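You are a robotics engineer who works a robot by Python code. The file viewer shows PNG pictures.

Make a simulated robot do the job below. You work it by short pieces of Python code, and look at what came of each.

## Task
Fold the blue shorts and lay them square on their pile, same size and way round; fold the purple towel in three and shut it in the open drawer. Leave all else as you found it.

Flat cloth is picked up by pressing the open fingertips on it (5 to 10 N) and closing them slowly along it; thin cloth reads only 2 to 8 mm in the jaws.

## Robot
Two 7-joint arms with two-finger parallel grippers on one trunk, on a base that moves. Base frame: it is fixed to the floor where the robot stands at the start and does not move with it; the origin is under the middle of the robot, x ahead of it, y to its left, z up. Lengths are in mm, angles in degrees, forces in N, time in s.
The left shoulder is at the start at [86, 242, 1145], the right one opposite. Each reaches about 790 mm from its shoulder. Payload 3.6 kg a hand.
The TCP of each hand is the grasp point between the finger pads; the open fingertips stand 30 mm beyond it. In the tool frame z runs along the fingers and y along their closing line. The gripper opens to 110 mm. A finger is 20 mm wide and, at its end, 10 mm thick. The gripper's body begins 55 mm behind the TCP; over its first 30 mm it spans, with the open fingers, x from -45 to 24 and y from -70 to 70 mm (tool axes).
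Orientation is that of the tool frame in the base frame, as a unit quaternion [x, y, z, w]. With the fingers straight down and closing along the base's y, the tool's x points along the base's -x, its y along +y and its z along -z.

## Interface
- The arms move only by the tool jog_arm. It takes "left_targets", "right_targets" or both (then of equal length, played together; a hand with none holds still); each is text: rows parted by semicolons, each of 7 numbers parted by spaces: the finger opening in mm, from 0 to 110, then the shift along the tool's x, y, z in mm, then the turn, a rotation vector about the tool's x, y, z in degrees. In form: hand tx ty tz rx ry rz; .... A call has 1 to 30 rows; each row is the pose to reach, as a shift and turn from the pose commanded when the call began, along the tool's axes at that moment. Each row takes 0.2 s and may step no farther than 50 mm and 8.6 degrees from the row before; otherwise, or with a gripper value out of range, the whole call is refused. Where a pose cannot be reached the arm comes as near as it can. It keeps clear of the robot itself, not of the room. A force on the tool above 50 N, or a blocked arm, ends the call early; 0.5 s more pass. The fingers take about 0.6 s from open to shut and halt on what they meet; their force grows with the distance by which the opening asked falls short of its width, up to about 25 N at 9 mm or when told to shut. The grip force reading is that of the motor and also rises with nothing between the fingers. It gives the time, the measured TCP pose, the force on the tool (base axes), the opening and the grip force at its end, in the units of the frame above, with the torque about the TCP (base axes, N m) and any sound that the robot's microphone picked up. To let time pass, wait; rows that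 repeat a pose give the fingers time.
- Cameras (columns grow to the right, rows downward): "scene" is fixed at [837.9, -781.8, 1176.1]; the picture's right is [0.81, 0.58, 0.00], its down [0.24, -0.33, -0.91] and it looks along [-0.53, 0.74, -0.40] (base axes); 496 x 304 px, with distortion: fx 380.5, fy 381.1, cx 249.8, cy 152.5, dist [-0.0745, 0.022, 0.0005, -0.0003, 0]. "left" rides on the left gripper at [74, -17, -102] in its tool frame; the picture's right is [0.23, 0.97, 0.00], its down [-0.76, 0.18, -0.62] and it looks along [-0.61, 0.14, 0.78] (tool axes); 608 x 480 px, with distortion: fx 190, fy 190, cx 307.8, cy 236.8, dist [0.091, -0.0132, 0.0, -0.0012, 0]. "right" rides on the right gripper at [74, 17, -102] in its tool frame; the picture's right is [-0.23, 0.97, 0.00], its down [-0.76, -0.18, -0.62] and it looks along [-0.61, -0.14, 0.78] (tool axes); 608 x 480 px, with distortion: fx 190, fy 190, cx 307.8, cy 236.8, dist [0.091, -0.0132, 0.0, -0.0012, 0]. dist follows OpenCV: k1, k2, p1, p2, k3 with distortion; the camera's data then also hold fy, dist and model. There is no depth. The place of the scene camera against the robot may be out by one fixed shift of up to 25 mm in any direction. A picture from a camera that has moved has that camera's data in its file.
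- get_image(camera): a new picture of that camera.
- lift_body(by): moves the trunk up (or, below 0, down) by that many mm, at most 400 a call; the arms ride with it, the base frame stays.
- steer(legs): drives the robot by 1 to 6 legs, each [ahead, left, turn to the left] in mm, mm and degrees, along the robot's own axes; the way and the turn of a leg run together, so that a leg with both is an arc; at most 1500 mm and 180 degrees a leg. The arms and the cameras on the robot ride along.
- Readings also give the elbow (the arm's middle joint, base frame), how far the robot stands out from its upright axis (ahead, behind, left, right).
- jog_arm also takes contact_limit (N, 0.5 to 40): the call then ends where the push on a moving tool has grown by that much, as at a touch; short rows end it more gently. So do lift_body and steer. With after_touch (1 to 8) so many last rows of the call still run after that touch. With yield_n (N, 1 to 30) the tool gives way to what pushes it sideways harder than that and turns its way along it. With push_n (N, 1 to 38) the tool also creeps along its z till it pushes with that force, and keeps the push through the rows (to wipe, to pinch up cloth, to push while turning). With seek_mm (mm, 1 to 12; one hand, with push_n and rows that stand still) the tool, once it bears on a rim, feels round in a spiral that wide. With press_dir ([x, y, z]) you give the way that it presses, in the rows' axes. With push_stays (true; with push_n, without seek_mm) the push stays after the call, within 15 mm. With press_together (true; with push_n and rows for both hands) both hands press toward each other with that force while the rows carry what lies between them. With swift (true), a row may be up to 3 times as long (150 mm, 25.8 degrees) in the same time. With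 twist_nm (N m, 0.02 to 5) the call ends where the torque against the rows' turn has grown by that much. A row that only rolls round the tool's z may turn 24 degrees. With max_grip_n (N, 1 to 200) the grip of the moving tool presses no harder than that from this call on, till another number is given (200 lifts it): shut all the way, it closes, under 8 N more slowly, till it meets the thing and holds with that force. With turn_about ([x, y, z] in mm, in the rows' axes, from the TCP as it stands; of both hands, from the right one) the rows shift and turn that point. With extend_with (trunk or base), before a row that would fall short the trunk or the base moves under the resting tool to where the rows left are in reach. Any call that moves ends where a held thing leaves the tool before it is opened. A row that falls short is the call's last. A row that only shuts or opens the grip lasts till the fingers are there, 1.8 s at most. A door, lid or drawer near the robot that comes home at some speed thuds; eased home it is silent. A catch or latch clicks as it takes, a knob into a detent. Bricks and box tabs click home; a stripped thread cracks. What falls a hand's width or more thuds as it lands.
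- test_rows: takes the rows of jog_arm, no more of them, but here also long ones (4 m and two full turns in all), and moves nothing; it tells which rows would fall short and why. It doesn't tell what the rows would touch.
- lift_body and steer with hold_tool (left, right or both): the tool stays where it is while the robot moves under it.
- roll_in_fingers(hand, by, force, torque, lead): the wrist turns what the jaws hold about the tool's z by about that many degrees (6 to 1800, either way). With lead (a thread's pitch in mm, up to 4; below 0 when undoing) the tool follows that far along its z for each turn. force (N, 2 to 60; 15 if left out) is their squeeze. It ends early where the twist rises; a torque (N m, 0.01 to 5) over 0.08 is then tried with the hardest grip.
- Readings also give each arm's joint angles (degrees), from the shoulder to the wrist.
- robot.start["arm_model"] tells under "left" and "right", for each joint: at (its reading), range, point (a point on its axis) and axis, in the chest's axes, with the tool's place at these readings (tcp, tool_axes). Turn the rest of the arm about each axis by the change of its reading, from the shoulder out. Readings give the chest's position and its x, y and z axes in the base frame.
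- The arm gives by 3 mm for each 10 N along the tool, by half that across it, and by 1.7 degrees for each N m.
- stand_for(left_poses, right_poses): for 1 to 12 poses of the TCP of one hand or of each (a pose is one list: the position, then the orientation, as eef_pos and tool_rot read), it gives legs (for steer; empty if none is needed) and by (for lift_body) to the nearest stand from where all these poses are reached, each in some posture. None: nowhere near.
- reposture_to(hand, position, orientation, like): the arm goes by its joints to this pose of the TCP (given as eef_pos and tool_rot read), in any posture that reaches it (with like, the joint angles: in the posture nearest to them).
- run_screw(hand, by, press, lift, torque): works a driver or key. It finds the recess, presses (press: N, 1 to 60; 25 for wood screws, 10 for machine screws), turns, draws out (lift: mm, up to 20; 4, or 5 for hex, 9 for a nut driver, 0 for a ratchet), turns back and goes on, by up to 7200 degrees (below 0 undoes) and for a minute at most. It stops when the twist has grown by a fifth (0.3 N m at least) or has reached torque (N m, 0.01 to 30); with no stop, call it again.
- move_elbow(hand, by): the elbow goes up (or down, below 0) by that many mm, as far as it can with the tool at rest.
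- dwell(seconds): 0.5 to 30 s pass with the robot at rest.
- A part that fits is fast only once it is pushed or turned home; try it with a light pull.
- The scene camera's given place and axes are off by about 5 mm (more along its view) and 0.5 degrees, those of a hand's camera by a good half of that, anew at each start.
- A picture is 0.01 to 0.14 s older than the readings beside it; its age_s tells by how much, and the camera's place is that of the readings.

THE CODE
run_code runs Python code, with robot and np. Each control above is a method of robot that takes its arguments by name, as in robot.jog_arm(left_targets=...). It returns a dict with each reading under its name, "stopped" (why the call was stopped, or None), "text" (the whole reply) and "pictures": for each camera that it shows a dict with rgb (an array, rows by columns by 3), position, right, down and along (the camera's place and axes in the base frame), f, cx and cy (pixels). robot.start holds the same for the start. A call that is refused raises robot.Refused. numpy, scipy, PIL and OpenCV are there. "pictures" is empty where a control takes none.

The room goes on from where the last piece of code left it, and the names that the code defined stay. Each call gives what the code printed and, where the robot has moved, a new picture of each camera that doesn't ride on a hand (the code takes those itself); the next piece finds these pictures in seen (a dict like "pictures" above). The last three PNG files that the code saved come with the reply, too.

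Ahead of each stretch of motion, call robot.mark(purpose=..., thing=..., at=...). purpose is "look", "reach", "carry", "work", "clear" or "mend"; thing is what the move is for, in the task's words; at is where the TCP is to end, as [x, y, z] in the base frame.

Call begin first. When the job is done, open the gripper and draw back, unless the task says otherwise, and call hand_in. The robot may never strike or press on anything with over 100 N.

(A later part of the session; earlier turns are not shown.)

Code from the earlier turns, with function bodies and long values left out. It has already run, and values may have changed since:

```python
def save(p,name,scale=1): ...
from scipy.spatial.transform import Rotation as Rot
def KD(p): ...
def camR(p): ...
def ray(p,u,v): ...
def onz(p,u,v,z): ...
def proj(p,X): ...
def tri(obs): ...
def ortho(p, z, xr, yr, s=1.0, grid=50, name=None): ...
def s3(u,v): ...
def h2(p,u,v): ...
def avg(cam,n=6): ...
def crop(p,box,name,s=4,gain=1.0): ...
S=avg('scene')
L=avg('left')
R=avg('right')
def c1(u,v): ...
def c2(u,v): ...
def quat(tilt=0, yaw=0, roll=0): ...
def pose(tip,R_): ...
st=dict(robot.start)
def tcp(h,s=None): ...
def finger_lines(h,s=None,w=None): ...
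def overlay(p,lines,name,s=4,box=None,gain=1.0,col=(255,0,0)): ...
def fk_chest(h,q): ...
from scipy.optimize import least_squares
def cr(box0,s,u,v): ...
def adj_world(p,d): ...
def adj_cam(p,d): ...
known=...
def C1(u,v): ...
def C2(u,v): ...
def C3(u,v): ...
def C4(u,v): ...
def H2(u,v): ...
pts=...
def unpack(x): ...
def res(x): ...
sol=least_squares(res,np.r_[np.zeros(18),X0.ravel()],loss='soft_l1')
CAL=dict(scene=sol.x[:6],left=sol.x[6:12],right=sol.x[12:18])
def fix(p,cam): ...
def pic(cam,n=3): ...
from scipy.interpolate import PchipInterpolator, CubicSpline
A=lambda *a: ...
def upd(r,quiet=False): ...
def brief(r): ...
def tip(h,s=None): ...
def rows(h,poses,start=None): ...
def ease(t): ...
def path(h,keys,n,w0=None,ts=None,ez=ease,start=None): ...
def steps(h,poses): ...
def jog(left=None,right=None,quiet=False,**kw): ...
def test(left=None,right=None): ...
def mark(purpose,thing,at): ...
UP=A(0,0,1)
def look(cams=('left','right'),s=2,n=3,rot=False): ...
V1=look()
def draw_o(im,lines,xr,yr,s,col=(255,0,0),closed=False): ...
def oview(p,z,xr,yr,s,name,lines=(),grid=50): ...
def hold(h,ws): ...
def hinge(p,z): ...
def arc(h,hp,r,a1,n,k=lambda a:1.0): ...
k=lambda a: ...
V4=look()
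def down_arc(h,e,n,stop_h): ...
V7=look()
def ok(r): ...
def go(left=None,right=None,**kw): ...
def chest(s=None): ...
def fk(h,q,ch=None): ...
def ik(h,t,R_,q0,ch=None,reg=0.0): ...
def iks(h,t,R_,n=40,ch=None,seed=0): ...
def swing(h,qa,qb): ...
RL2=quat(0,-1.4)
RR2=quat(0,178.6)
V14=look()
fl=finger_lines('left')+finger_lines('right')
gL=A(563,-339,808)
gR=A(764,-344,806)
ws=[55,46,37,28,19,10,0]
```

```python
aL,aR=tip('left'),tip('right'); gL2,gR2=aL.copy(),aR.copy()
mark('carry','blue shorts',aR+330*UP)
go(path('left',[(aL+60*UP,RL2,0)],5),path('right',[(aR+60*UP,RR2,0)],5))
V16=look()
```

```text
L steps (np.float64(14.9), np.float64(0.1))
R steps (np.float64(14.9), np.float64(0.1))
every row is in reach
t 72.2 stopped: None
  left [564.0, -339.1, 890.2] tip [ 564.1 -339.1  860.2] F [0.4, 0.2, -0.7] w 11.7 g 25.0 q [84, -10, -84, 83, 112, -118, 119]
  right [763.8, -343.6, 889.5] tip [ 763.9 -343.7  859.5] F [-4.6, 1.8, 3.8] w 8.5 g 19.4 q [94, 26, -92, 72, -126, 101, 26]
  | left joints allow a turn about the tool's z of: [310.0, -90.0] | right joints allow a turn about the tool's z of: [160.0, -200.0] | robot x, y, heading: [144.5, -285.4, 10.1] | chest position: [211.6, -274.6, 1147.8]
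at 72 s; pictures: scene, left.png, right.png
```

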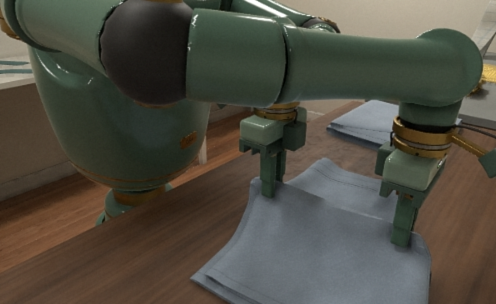

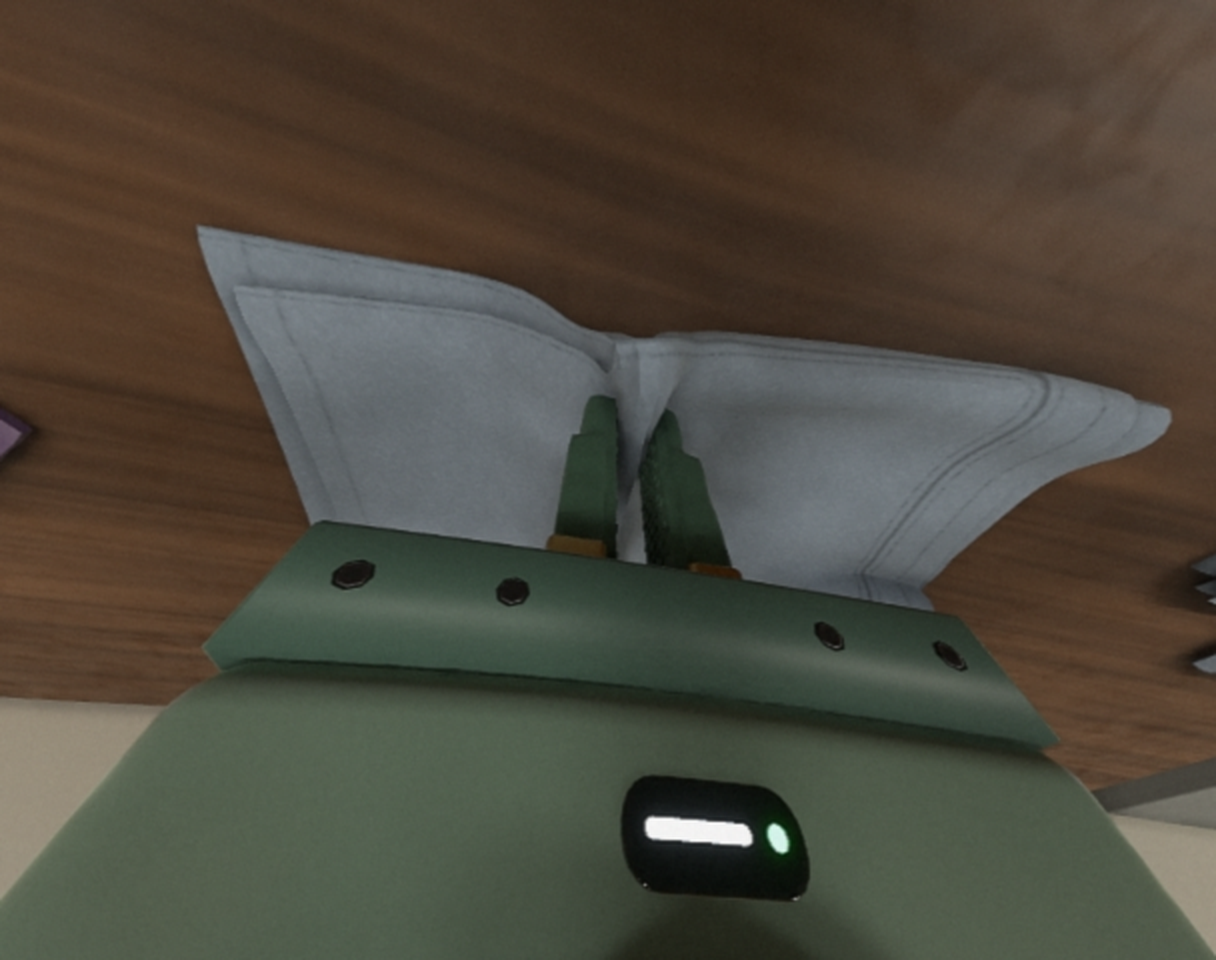

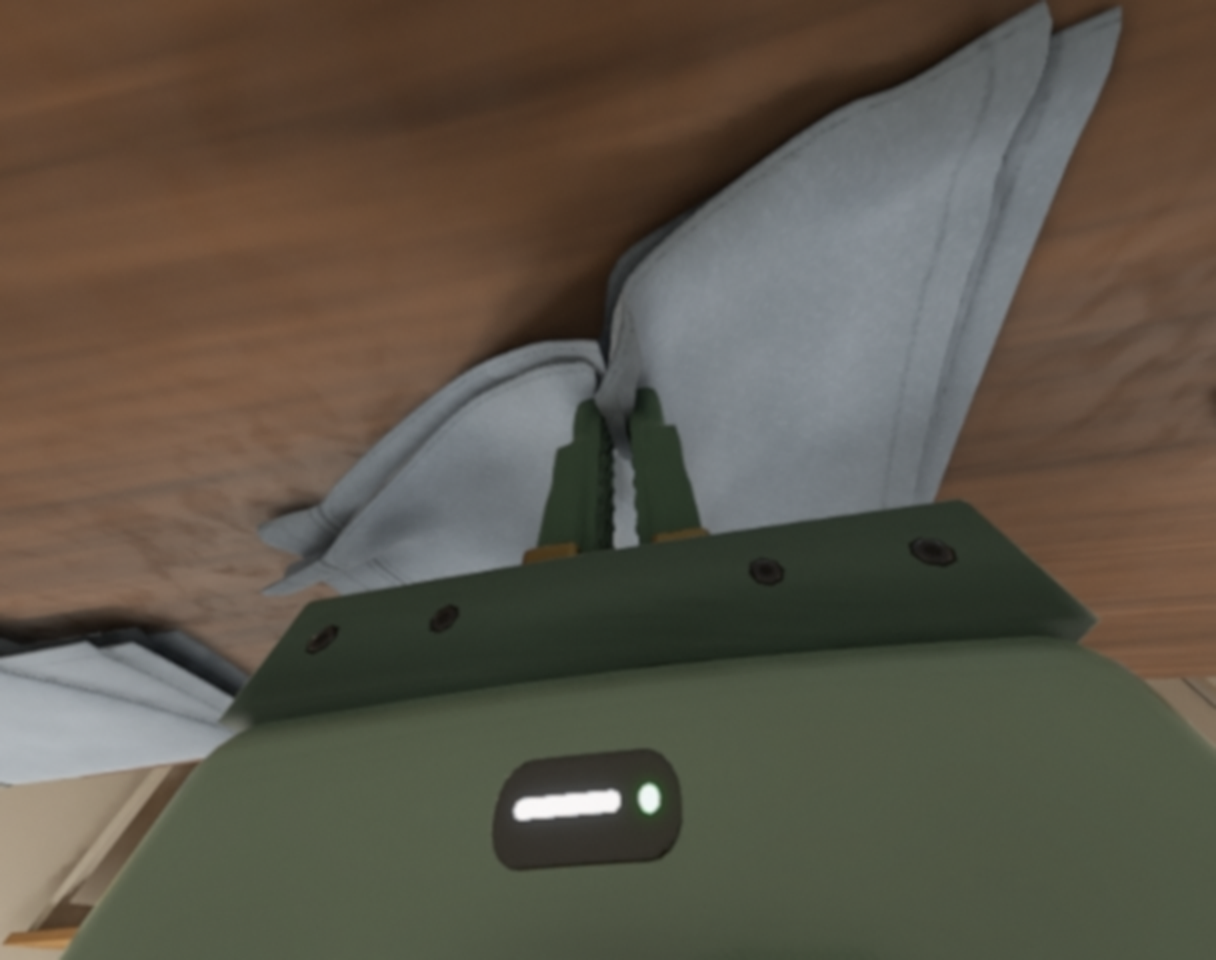

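```python
aL,aR=tip('left'),tip('right'); half=np.linalg.norm((aR-aL)[:2])/2; c0=(aL+aR)/2; print(half,c0)
def pair(c,a,tilt,wl=0,wr=0,hf=None):
    # a: direction from left to right hand; forward is a+90
    hf=half if hf is None else hf
    d=A(np.cos(np.radians(a)),np.sin(np.radians(a)),0)
    return (c-hf*d,quat(tilt,a+90,-90),wl),(c+hf*d,quat(tilt,a+90,90),wr)
print(np.degrees((pair(c0,-1.4,0)[0][1].inv()*RL2).magnitude()),np.degrees((pair(c0,-1.4,0)[1][1].inv()*RR2).magnitude()))
def pairpath(keys,ts,n,ez=ease):
    K=np.array([[*k[0],*k[1:]] for k in keys],float); f=PchipInterpolator(ts,K)
    o=[pair(v[:3],v[3],v[4],*(list(v[5:6])*2)) for v in f(np.clip(ez(np.arange(1,n+1)/n),0,1))]
    return [x[0] for x in o],[x[1] for x in o]
pL,pR=pairpath([(c0,-1.4,0,0),(A(c0[0],c0[1],1040),-1.4,0,0),(A(672,-310,1125),-16,2,0),(A(712,-185,1140),-80,10,0)],[0,0.3,0.5,1],28)
mark('carry','blue shorts',pR[-1][0]+30*UP)
go(pL,pR)
V17=look()
```

```text
99.92571458513058 [ 663.95969331 -341.38062687  859.85008999]
1.5902773407317584e-15 1.1330726052713779e-14
L steps (np.float64(26.5), np.float64(5.2))
R steps (np.float64(23.5), np.float64(5.2))
every row is in reach
t 79.1 stopped: None
  left [691.3, -87.5, 1167.2] tip [ 696.3  -86.6 1137.6] F [0.5, 0.4, -1.1] w 8.3 g 16.7 q [115, 17, -73, 72, 143, -141, 20]
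  right [725.8, -285.7, 1170.2] tip [ 730.8 -284.8 1140.6] F [-3.0, 1.1, 2.1] w 7.5 g 17.0 q [120, 18, -81, 72, -133, 132, 97]
  | left joints allow a turn about the tool's z of: [210.0, -190.0] | right joints allow a turn about the tool's z of: [90.0, -270.0] | robot x, y, heading: [144.5, -285.4, 10.1] | chest position: [211.3, -274.5, 1148.6]
at 80 s; pictures: scene, left.png, right.png
```

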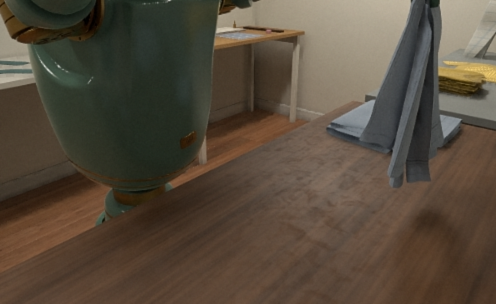

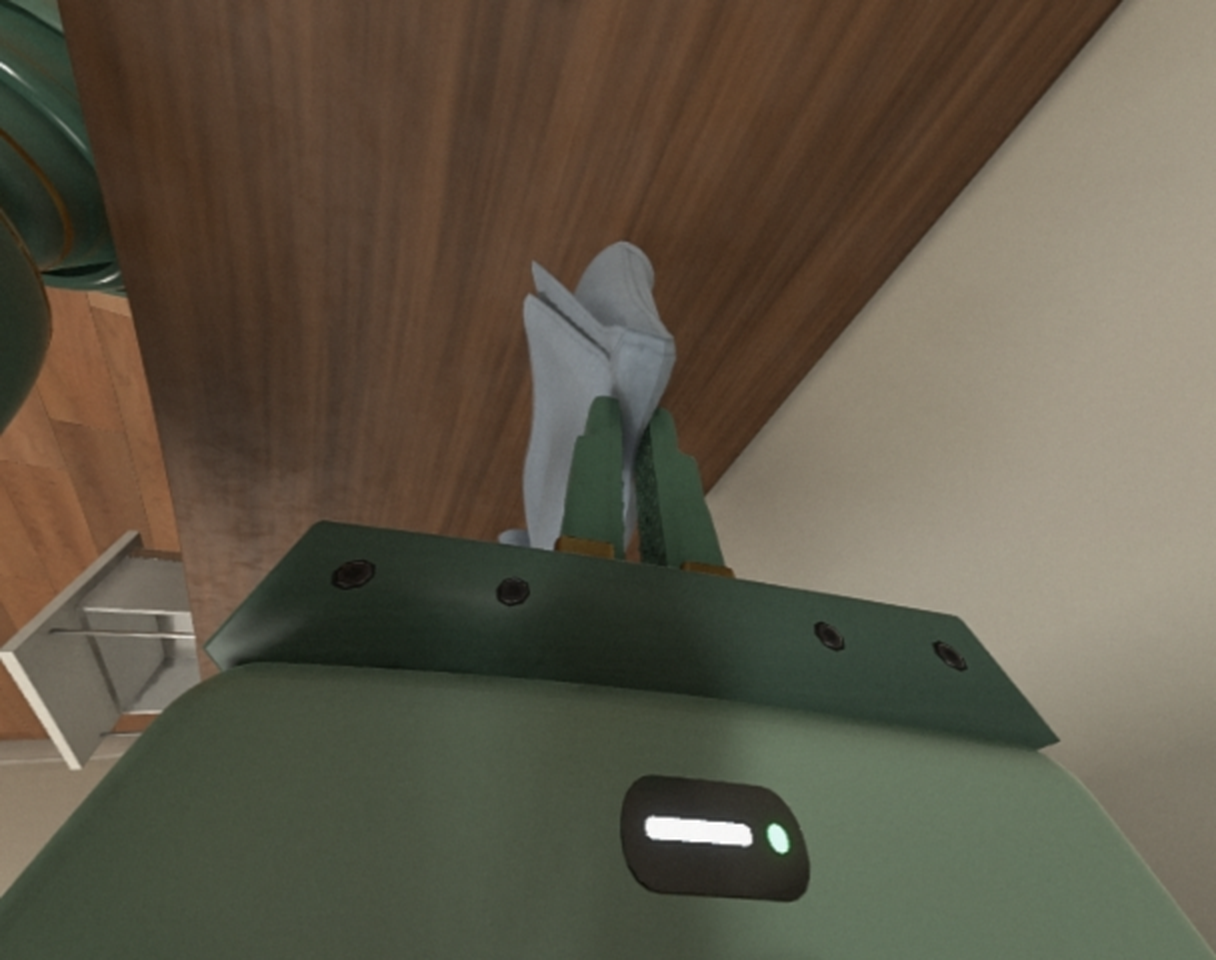

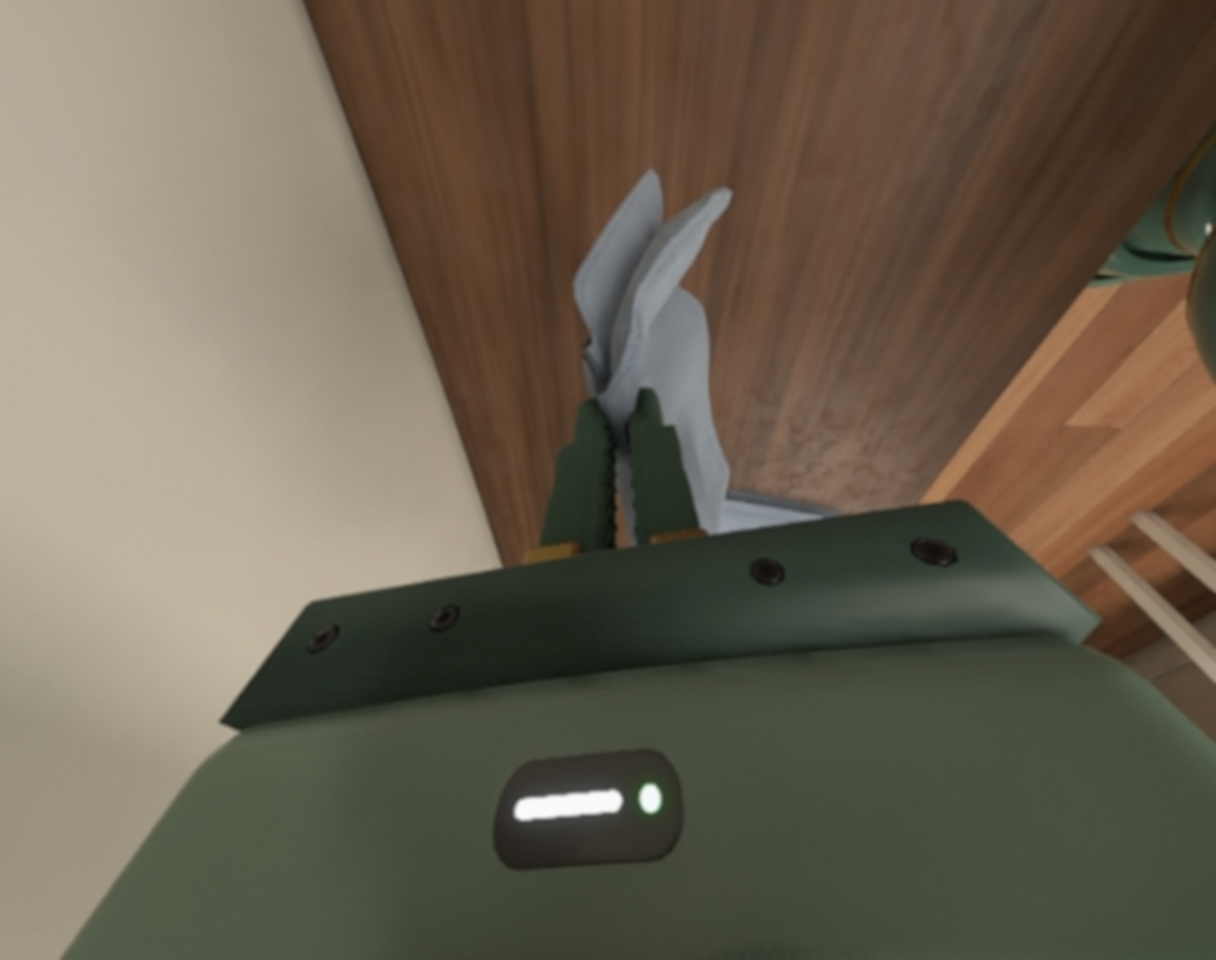

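```python
V17['scene']=pic('scene',6)
crop(V17['scene'],(330,0,480,200),'c1.png',5,1.6)
crop(V17['left'],(230,105,370,285),'c2.png',6,1.4)
crop(V17['right'],(260,70,400,280),'c3.png',5,1.3)
```

```text
at 80 s; pictures: c1.png, c2.png, c3.png
```

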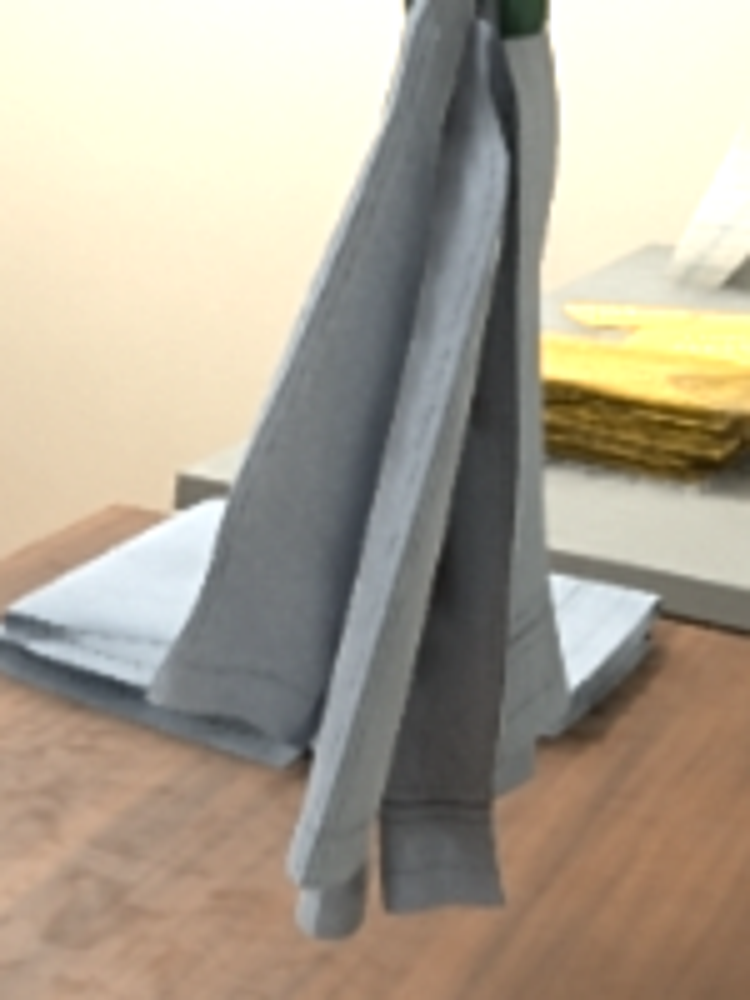

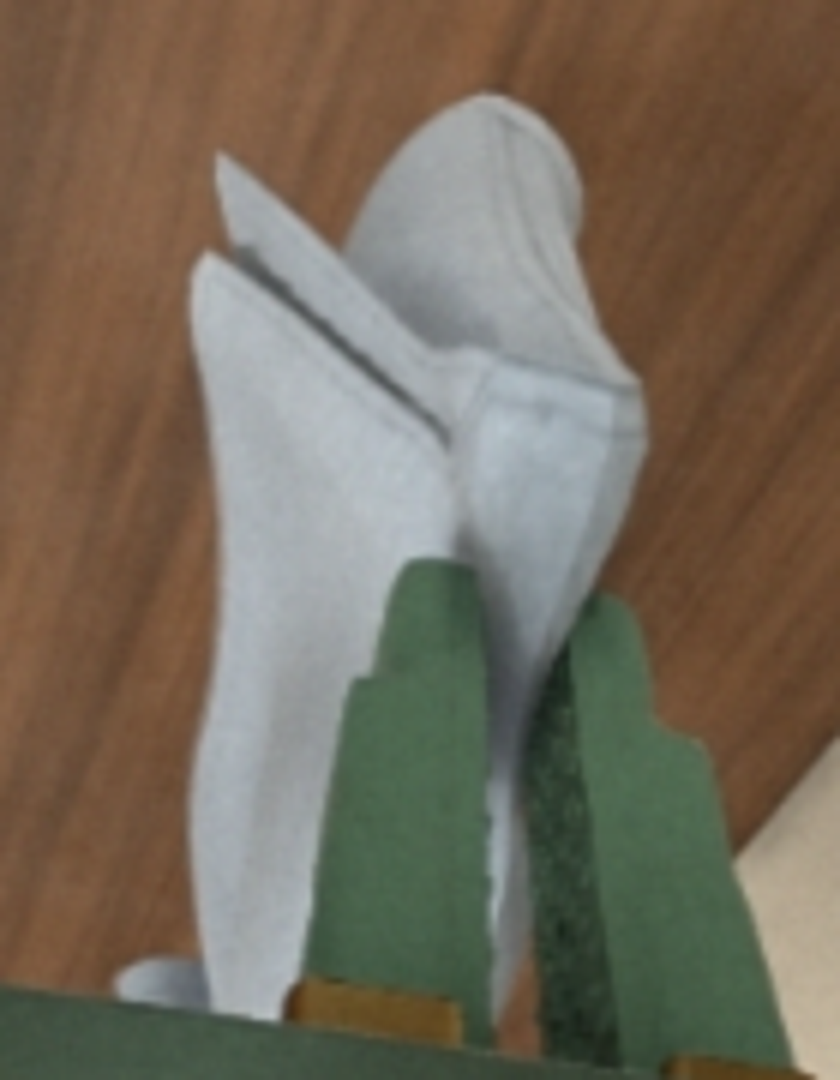

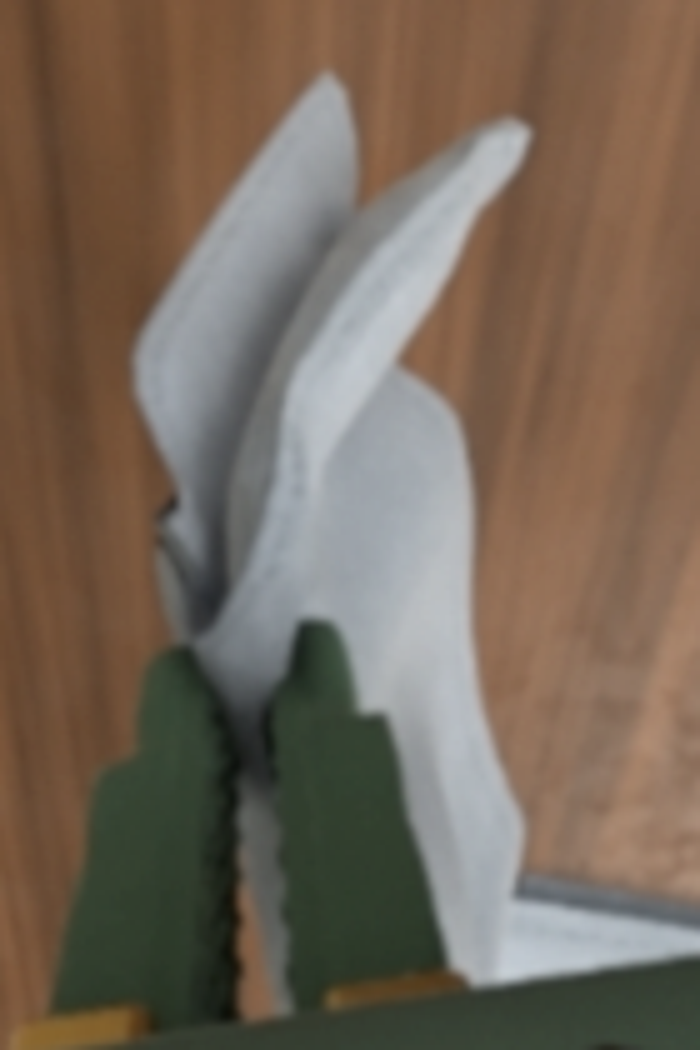

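```python
def leg_to(x,y,hd):
    x0,y0,h0=st['robot x, y, heading']; dh=hd-h0; m=np.radians(h0+dh/2); s=np.sinc(np.radians(dh/2)/np.pi)
    dx,dy=x-x0,y-y0
    return [round((np.cos(m)*dx+np.sin(m)*dy)/s,1),round((-np.sin(m)*dx+np.cos(m)*dy)/s,1),round(dh,1)]
lg=leg_to(20,262,-4.3); print(lg)
mark('carry','blue shorts',A(580,120,1170))
upd(robot.steer(legs=[lg]))
V18=look(); V18['scene']=pic('scene',6)
```

```text
[np.float64(-96.9), np.float64(554.5), -14.4]
t 83.8 stopped: None
  left [594.2, 324.4, 1167.5] tip [ 599.2  324.1 1137.9] F [0.3, 0.2, -1.4] w 8.2 g 16.3 q [115, 17, -73, 72, 144, -141, 20]
  right [580.9, 124.5, 1169.3] tip [ 586.   124.2 1139.7] F [-2.5, 2.0, 2.2] w 7.4 g 16.0 q [120, 18, -81, 72, -133, 132, 97]
  | robot x, y, heading: [17.3, 261.0, -3.6] | chest position: [83.6, 256.9, 1148.6]
at 84 s; pictures: scene, left.png, right.png
```

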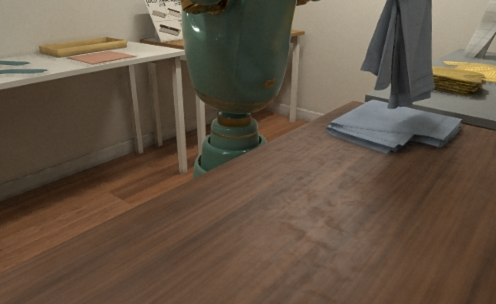

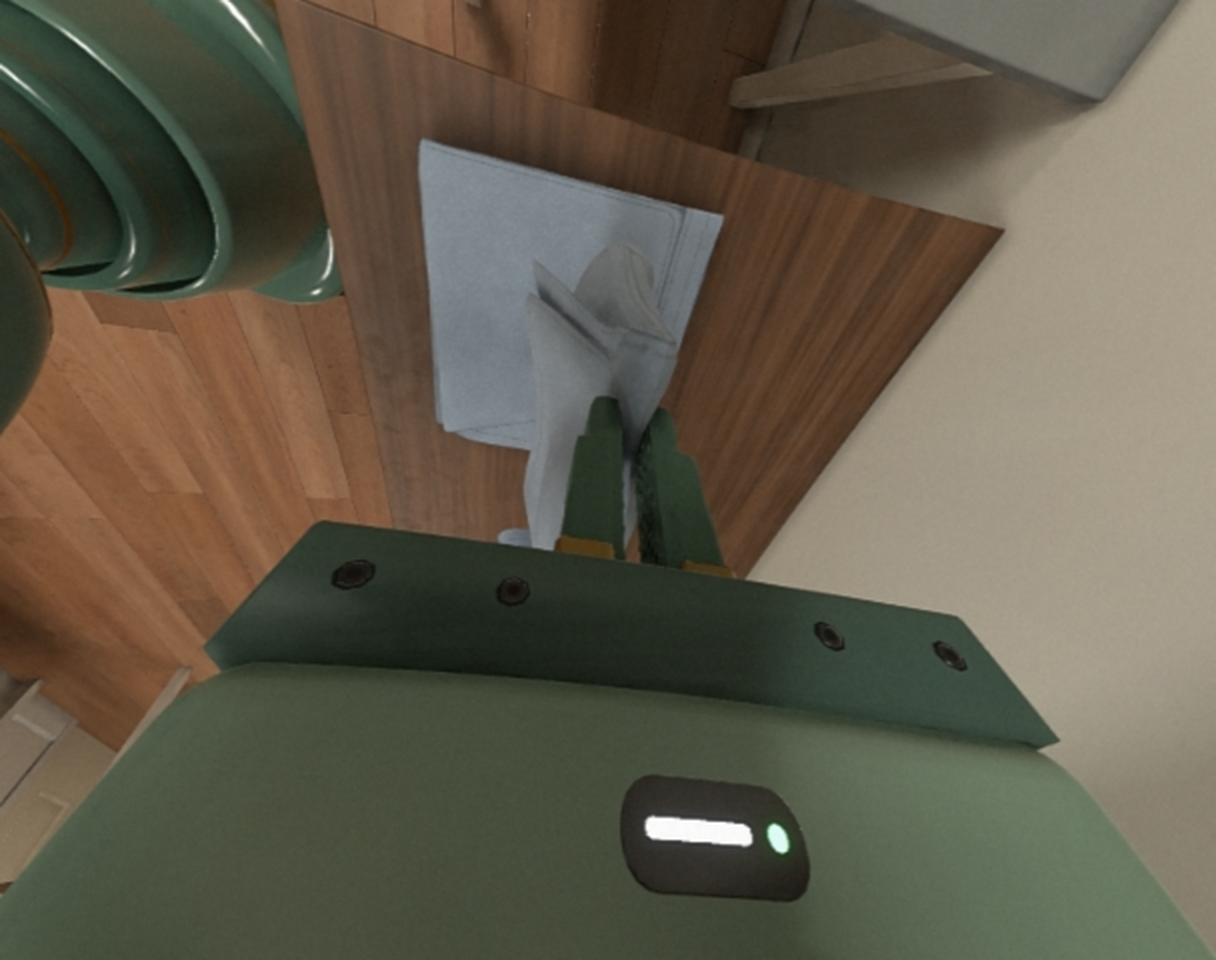

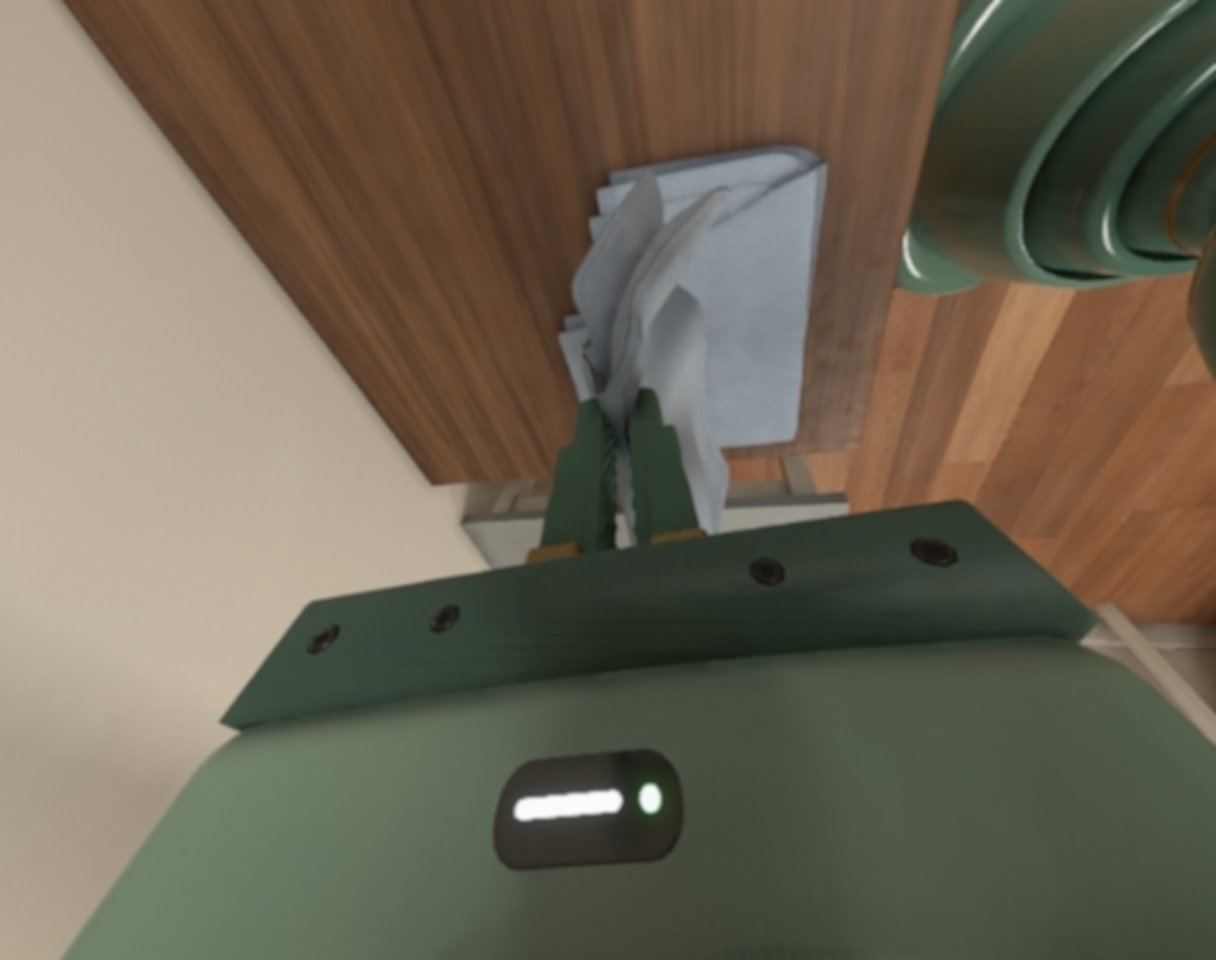

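```python
def unfix(p,cam):
    d=CAL[cam]
    if cam=='scene': return S
    q=dict(p); M=camR(p).T@Rot.from_rotvec(np.radians(d[3:6])).as_matrix().T
    q['right'],q['down'],q['along']=M.T; q['position']=np.array(p['position'])-M@d[:3]; return q
raw=dict(S=(S,'scene'),L=(L,'left'),R=(R,'right'))
for nm,V in dict(V1=V1,V4=V4,V7=V7,V18=V18,V14=V14,V17=V17).items():
    for c in('left','right'): raw[nm+c[0]]=(unfix(V[c],c),c)
P2={k:dict(v) for k,v in pts.items()}
P2['foldL'].update(V18l=H2(423,139),V18r=H2(795,439))
P2['waistL']=dict(V18l=H2(723,215),S=C1(1168,275))
P2['waistR'].update(V18r=H2(560,333)); P2['foldRtop'].update(V18l=H2(444,430),V18r=H2(821,165))
P2['hem2'].update(V18r=H2(597,189)); P2['hem3'].update(V18r=H2(610,172)); P2['hem1'].update(V18r=H2(589,218))
P2['tfar']=dict(V18l=H2(1003,230),V18r=H2(432,484)); P2['tcorner'].update(V18r=H2(862,450))
P2['waistc'].update(V1l=H2(552,310)); P2['hem'].update(V1r=H2(553,418))
P2['seam']=dict(V1l=H2(893,472),S=cr((0,0),3,1197,579))
P2['farin']=dict(V4r=H2(654,294),V7r=H2(659,290),S=tuple(proj(V7['scene'],A(552.5,-549,803))[0]))
P2['towel']=dict(V4r=H2(781,351),V7r=H2(790,348),V1r=H2(1162,431),V14l=H2(68,431))
names=list(raw); X0=np.array([tri([(raw[c][0],*uv) for c,uv in o.items()])[0] for o in P2.values()])
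nv_=len(names)
def unpack2(x):
    cal=dict(scene=x[:6],left=x[6:12],right=x[12:18]); cs={}
    for i,n in enumerate(names):
        p,c=raw[n]; p=adj_world(p,cal[c]) if c=='scene' else adj_world(adj_cam(p,cal[c]),x[18+6*i:24+6*i])
        cs[n]=p
    return cs,x[18+6*nv_:].reshape(-1,3)
def res2(x):
    cs,X=unpack2(x); r=[]
    for c,P,uv in known:
        p=cs[c] if c=='S' else adj_cam(raw[c][0],x[6:12] if c=='L' else x[12:18])
        r+=list((proj(p,P)[0]-uv)/(1.5 if c=='S' else 1.0))
    for o,P in zip(P2.values(),X):
        for c,uv in o.items(): r+=list((proj(cs[c],P)[0]-uv)/0.8)
    r+=list(x[:3]/15)+list(x[3:6]/0.4)
    for k in (6,12): r+=list(x[k:k+3]/3)+list(x[k+3:k+6]/0.6)
    for i in range(nv_): r+=list(x[18+6*i:21+6*i]/2.5)+list(x[21+6*i:24+6*i]/0.35)
    for k in('tfar','tcorner'): r.append((X[list(P2).index(k)][2]-799)/2)
    return np.nan_to_num(np.array(r))
sol2=least_squares(res2,np.r_[sol.x[:18],np.zeros(6*nv_),X0.ravel()],loss='soft_l1',max_nfev=30)
print(sol2.x[:18].round(2).reshape(3,6)); cs,X=unpack2(sol2.x)
for i,n in enumerate(names): print(n,sol2.x[18+6*i:24+6*i].round(1))
for n,P in zip(P2,X): print(n,P.round(),[round(float(np.linalg.norm(proj(cs[c],P)[0]-uv)),1) for c,uv in P2[n].items()])
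```

```text
[[ 3.220e+00 -6.790e+00 -1.121e+01 -1.000e-02 -5.800e-01  0.000e+00]
 [-3.190e+00 -3.860e+00  4.520e+00  3.200e-01 -3.700e-01  2.400e-01]
 [-1.590e+00 -4.700e-01  4.260e+00  1.000e-02 -0.000e+00 -4.000e-02]]
S [ 0.  0. -0. -0.  0. -0.]
L [-0.8 -0.4  0.1  0.1  0.1 -0. ]
R [ 1.7  0.8  0.8 -0.  -0.1 -0.1]
V1l [-0.9  0.4  0.1  0.   0.  -0. ]
V1r [ 1.   1.9  0.2  0.1 -0.1  0.1]
V4l [-0.  0. -0.  0. -0. -0.]
V4r [ 0.9  1.4  0.2  0.2 -0.1  0.1]
V7l [ 0. -0.  0. -0.  0.  0.]
V7r [ 1.1 -0.8  0.  -0.1 -0.1 -0. ]
V18l [-0.5 -1.5  0.4 -0.2  0.1  0. ]
V18r [ 0.5  0.3  0.4  0.1 -0.1 -0.2]
V14l [-3.3 -0.8 -0.9  0.   0.2 -0.3]
V14r [ 0.  0.  0.  0.  0. -0.]
V17l [-0. -0. -0. -0.  0. -0.]
V17r [-0.  0. -0.  0.  0.  0.]
waistc [516. -61. 807.] [1.5, 0.3, 0.5, 0.1]
crotch [ 695. -367.  802.] [0.3, 0.3]
hem [ 366. -532.  805.] [0.1, 0.1, 0.1]
foldRtop [461. 108. 829.] [0.7, 0.3, 0.1, 0.3]
foldRbot [451. 109. 809.] [0.1, 0.0]
foldL [482. 378. 831.] [0.5, 0.4, 0.3, 0.7]
waistR [735. 178. 823.] [0.4, 0.7, 0.1, 0.9]
waistRlow [729. 169. 805.] [0.4, 0.7, 0.3]
hem1 [659.  84. 820.] [0.7, 0.2, 0.3, 0.4]
hem2 [646.  66. 818.] [0.4, 0.2, 0.3, 0.2]
hem3 [633.  59. 802.] [0.3, 0.2, 0.2, 0.2]
tcorner [397. 433. 799.] [0.5, 0.3, 0.6]
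waistL [746. 369. 826.] [0.1, 0.2]
tfar [1093.  388.  799.] [0.0, 0.1]
seam [ 711. -118.  805.] [0.0, 0.0]
farin [ 544. -543.  799.] [0.3, 0.4, 0.1]
towel [ 663. -632.  797.] [0.4, 0.2, 0.1, 0.3]
at 84 s; pictures: none, as the robot has not moved
```

```python
oldCAL=dict(CAL); CAL=dict(scene=sol2.x[:6],left=sol2.x[6:12],right=sol2.x[12:18])
Sc=pic('scene',6); S0=fix(S,'scene')
aL,aR=tip('left'),tip('right')
ls=[[p+A(0,0,-d)+A(-60,0,0),p+A(0,0,-d)+A(60,0,0)] for p in (aR,) for d in (150,200,250,300)]+[[aR,aR-300*UP],[aL,aL-300*UP]]
overlay(Sc,ls,'c1.png',6,(330,0,480,170),1.5)
S17=dict(S0); S17['rgb']=V17['scene']['rgb']; b=A(730.8,-284.8,1140.6); bl=A(696.3,-86.6,1137.6)
overlay(S17,[[b+A(-60,-10,-d),b+A(60,10,-d)] for d in (150,200,250,300)]+[[b,b-300*UP],[bl,bl-300*UP]],'c2.png',5,(340,0,490,220),1.5)
print(tri([(S17,*cr((330,0),5,503,905)),(Sc,431,98)]))
```

```text
(array([ 841.11592977, -788.59496783, 1164.89127874]), [0.0, 0.0])
at 84 s; pictures: c1.png, c2.png
```

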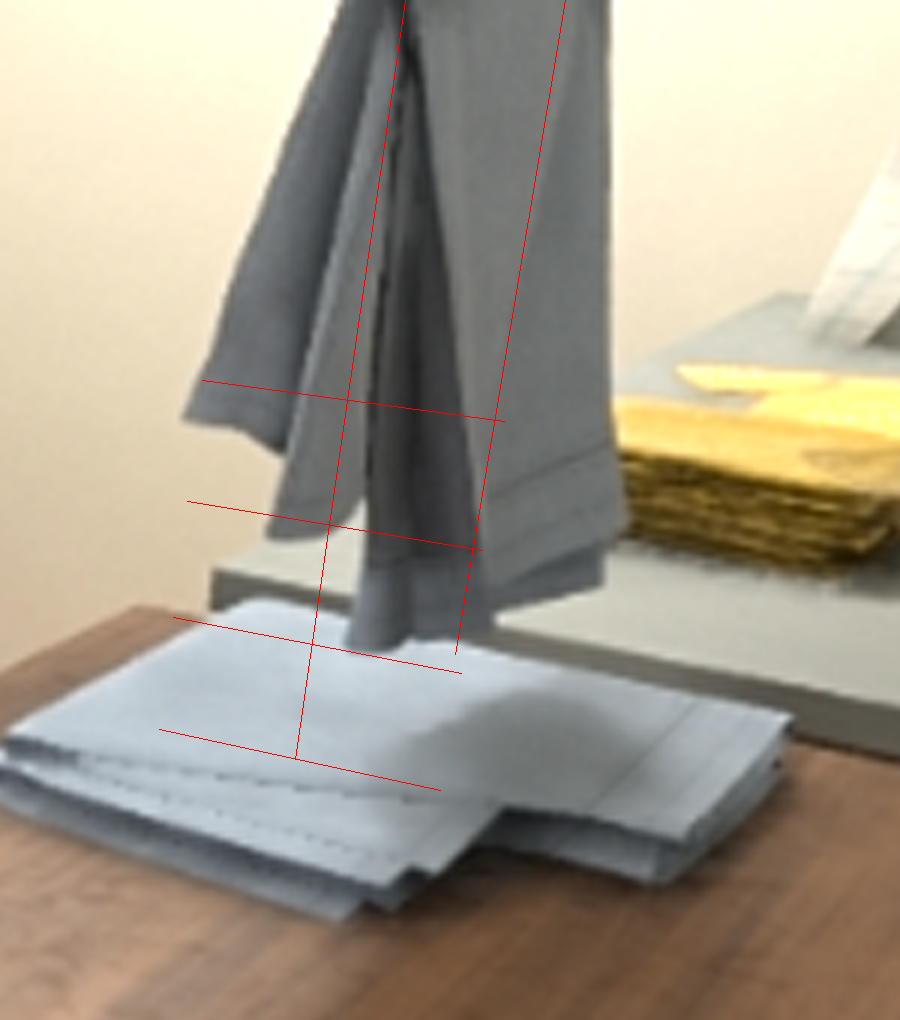

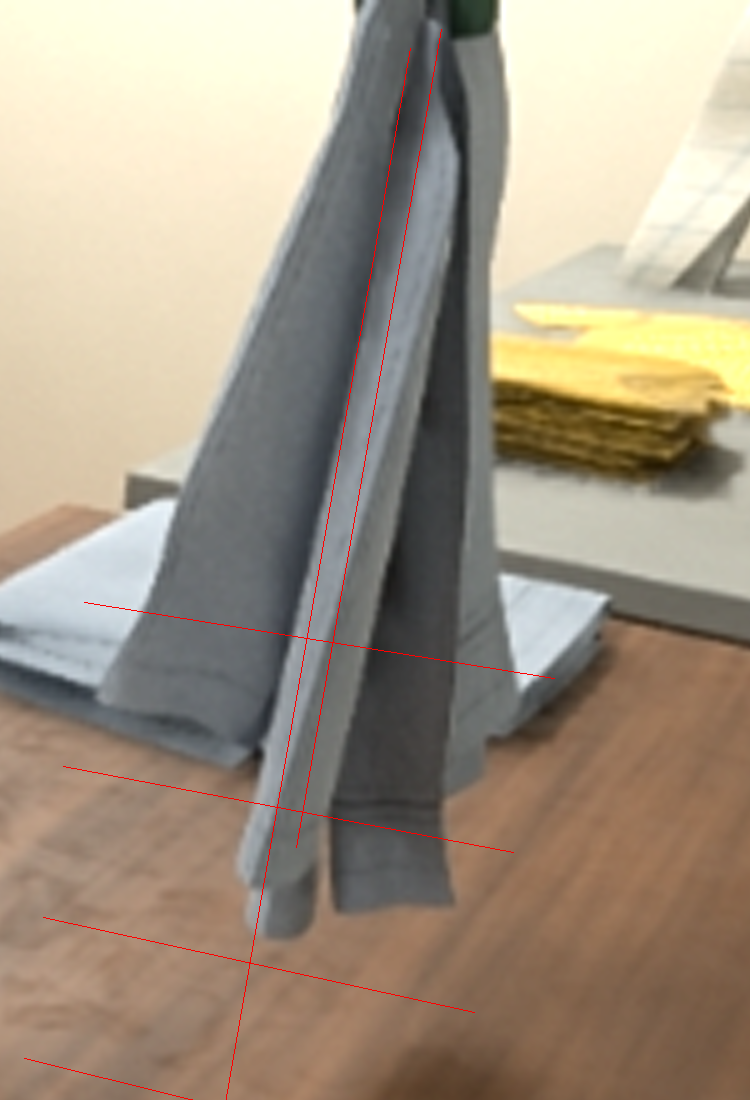

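```python
Lc=pic('left');Rc=pic('right')
def cc(u,v): return cr((330,0),6,u,v)
print('tips',aL,aR)
for a,b in [((604,585),(625,243)),((628,525),(650,262))]:
    X,r=tri([(Sc,*cc(*a)),(Lc,*H2(*b))]); print('waist L',(X-aL).round(),r)
for a,b in [((183,417),(731,192)),((268,535),(654,170))]:
    X,r=tri([(Sc,*cc(*a)),(Rc,*H2(*b))]); print('hem R',(X-aR).round(),r)
X,r=tri([(Lc,*H2(534,261)),(Rc,*H2(727,470))]); print('hem in',(X-aL).round(),r)
```

```text
tips [ 599.22173196  324.10564432 1137.92474746] [ 585.96121079  124.15488203 1139.7320268 ]
waist L [  51.   22. -262.] [6.3, 6.3]
waist L [  62.   16. -229.] [1.3, 1.3]
hem R [ -52.  -39. -158.] [0.2, 0.2]
hem R [  -8.  -59. -194.] [1.3, 1.3]
hem in [ -36.    8. -210.] [2.9, 2.9]
at 84 s; pictures: none, as the robot has not moved
```

```python
aP=-93.7; fP=A(np.cos(np.radians(aP+90)),np.sin(np.radians(aP+90)),0)
cF=A(498,235,0)
def onP(x,z): return cF+fP*(x-cF[0])+z*UP
c0=(aL+aR)/2
pL,pR=pairpath([(c0,-93.7,10,0),(onP(735,1118),aP,40,0),(onP(748,1040),aP,50,0)],[0,0.62,1],14)
mark('carry','blue shorts',onP(498,850)-A(26,100,-15))
go(pL,pR)
V19=look(); V19['scene']=pic('scene',6); crop(V19['scene'],(320,10,496,170),'c1.png',6,1.5)
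```

```text
L steps (np.float64(20.0), np.float64(4.1))
R steps (np.float64(20.0), np.float64(4.1))
every row is in reach
t 87.0 stopped: None
  left [731.1, 320.5, 1059.4] tip [ 754.1  319.  1040.2] F [0.4, 0.4, -0.5] w 7.7 g 14.4 q [88, 18, -63, 80, 61, -94, -9]
  right [717.5, 121.1, 1058.9] tip [ 740.5  119.6 1039.6] F [-2.6, 0.3, 2.6] w 6.7 g 14.7 q [107, 21, -93, 80, -152, 79, 136]
  | left joints allow a turn about the tool's z of: [170.0, -230.0] | right joints allow a turn about the tool's z of: [40.0, -340.0] | robot x, y, heading: [17.3, 260.8, -3.6] | chest position: [83.4, 257.1, 1148.6]
at 88 s; pictures: scene, left.png, right.png, c1.png
```

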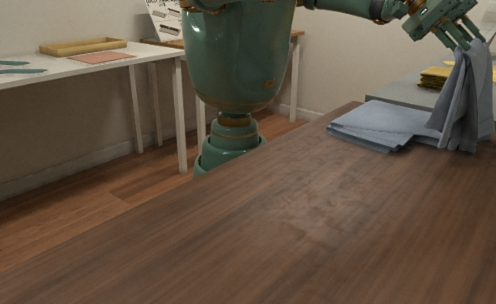

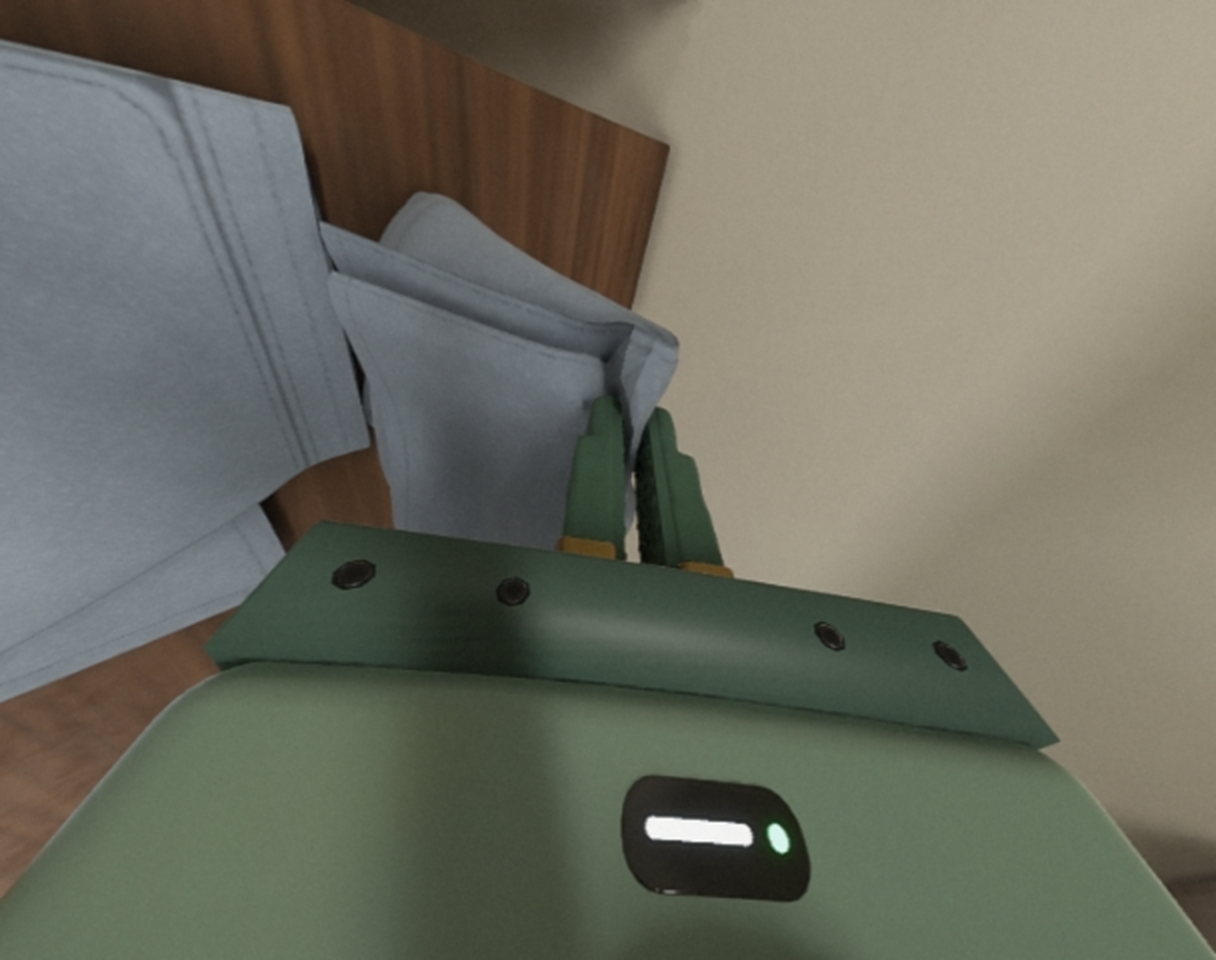

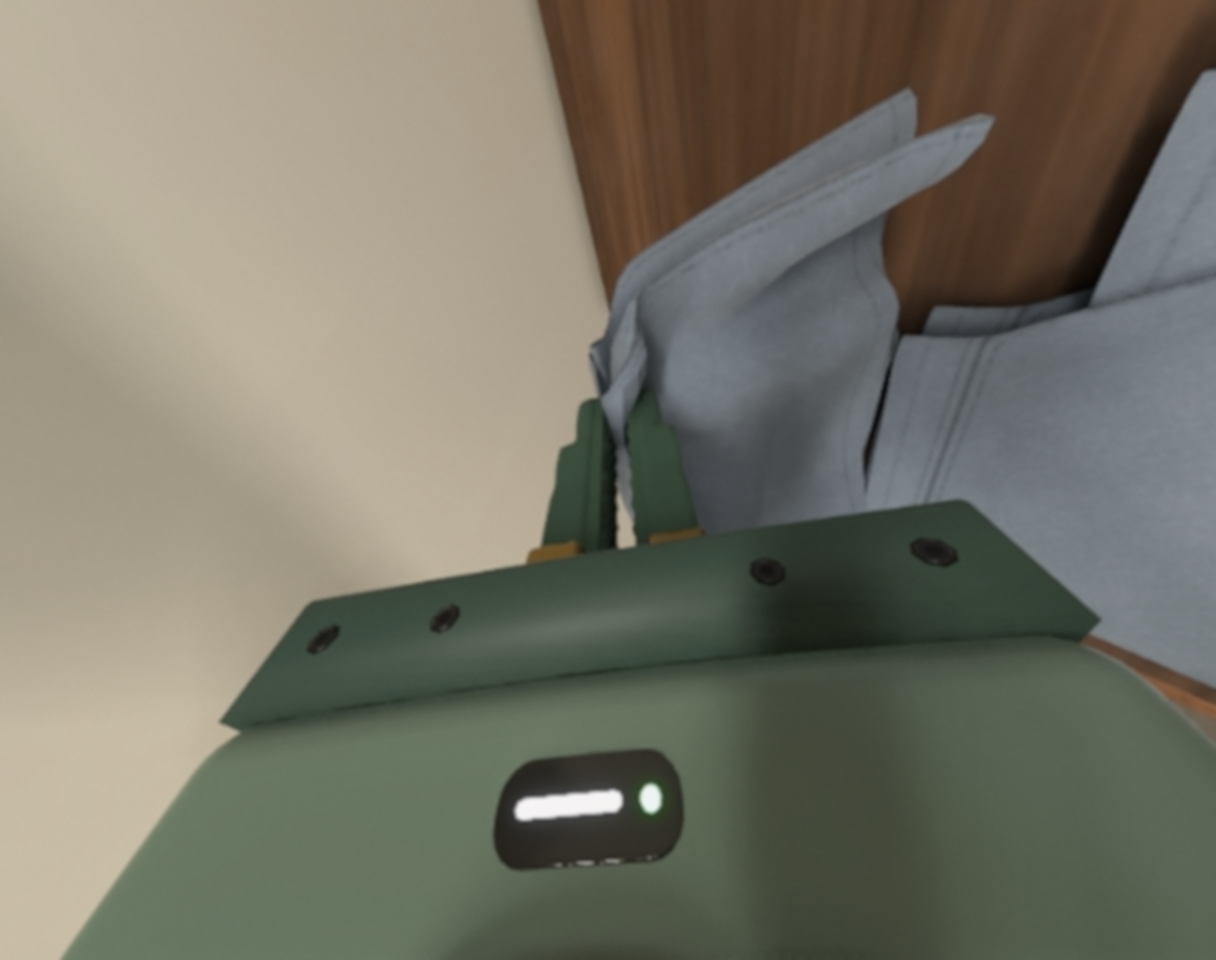

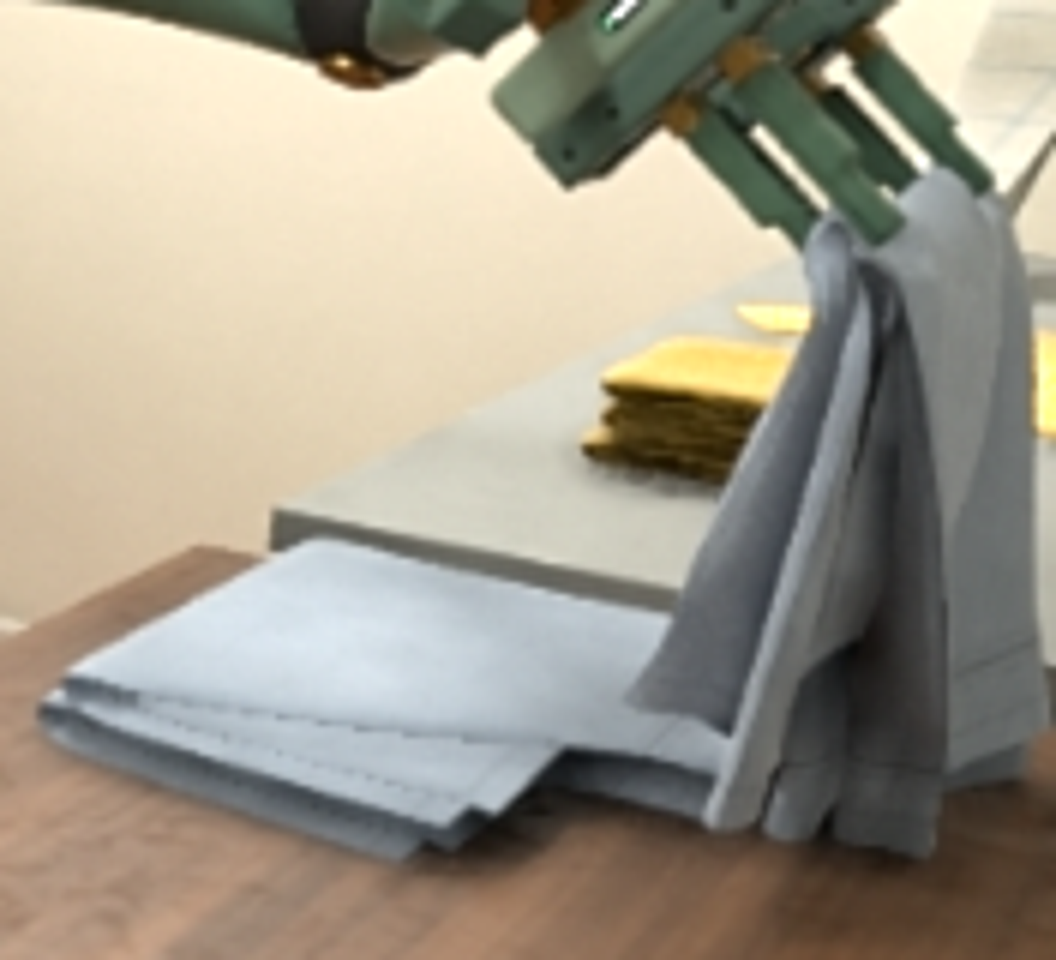

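```python
c0=(tip('left')+tip('right'))/2
pL,pR=pairpath([(c0,aP,50,0),(onP(733,1004),aP,52,0),(onP(695,972),aP,54,0),(onP(600,935),aP,57,0)],[0,0.2,0.47,1],11,ez=lambda t:t)
go(pL,pR)
V20=look(); V20['scene']=pic('scene',6); crop(V20['scene'],(320,10,496,170),'c1.png',6,1.5)
```

```text
L steps (np.float64(19.4), np.float64(0.9))
R steps (np.float64(18.8), np.float64(0.9))
right hand would fall short: row 8, 9, 10, 11 (row 8: joint 5, 7 at its end (1 is at the shoulder); short by 17.0 mm and 1.0 degrees; another posture of the arm reaches the last pose; with extend_with the robot looks for a place from which the rows are in reach)
Traceback (most recent call last):
  File "code44", line 4, in <module>
    go(pL,pR)
    ~~^^^^^^^
  File "code26", line 5, in go
    if not ok(r): raise RuntimeError('not in reach')
                  ^^^^^^^^^^^^^^^^^^^^^^^^^^^^^^^^^^
RuntimeError: not in reach
at 88 s; pictures: scene
```

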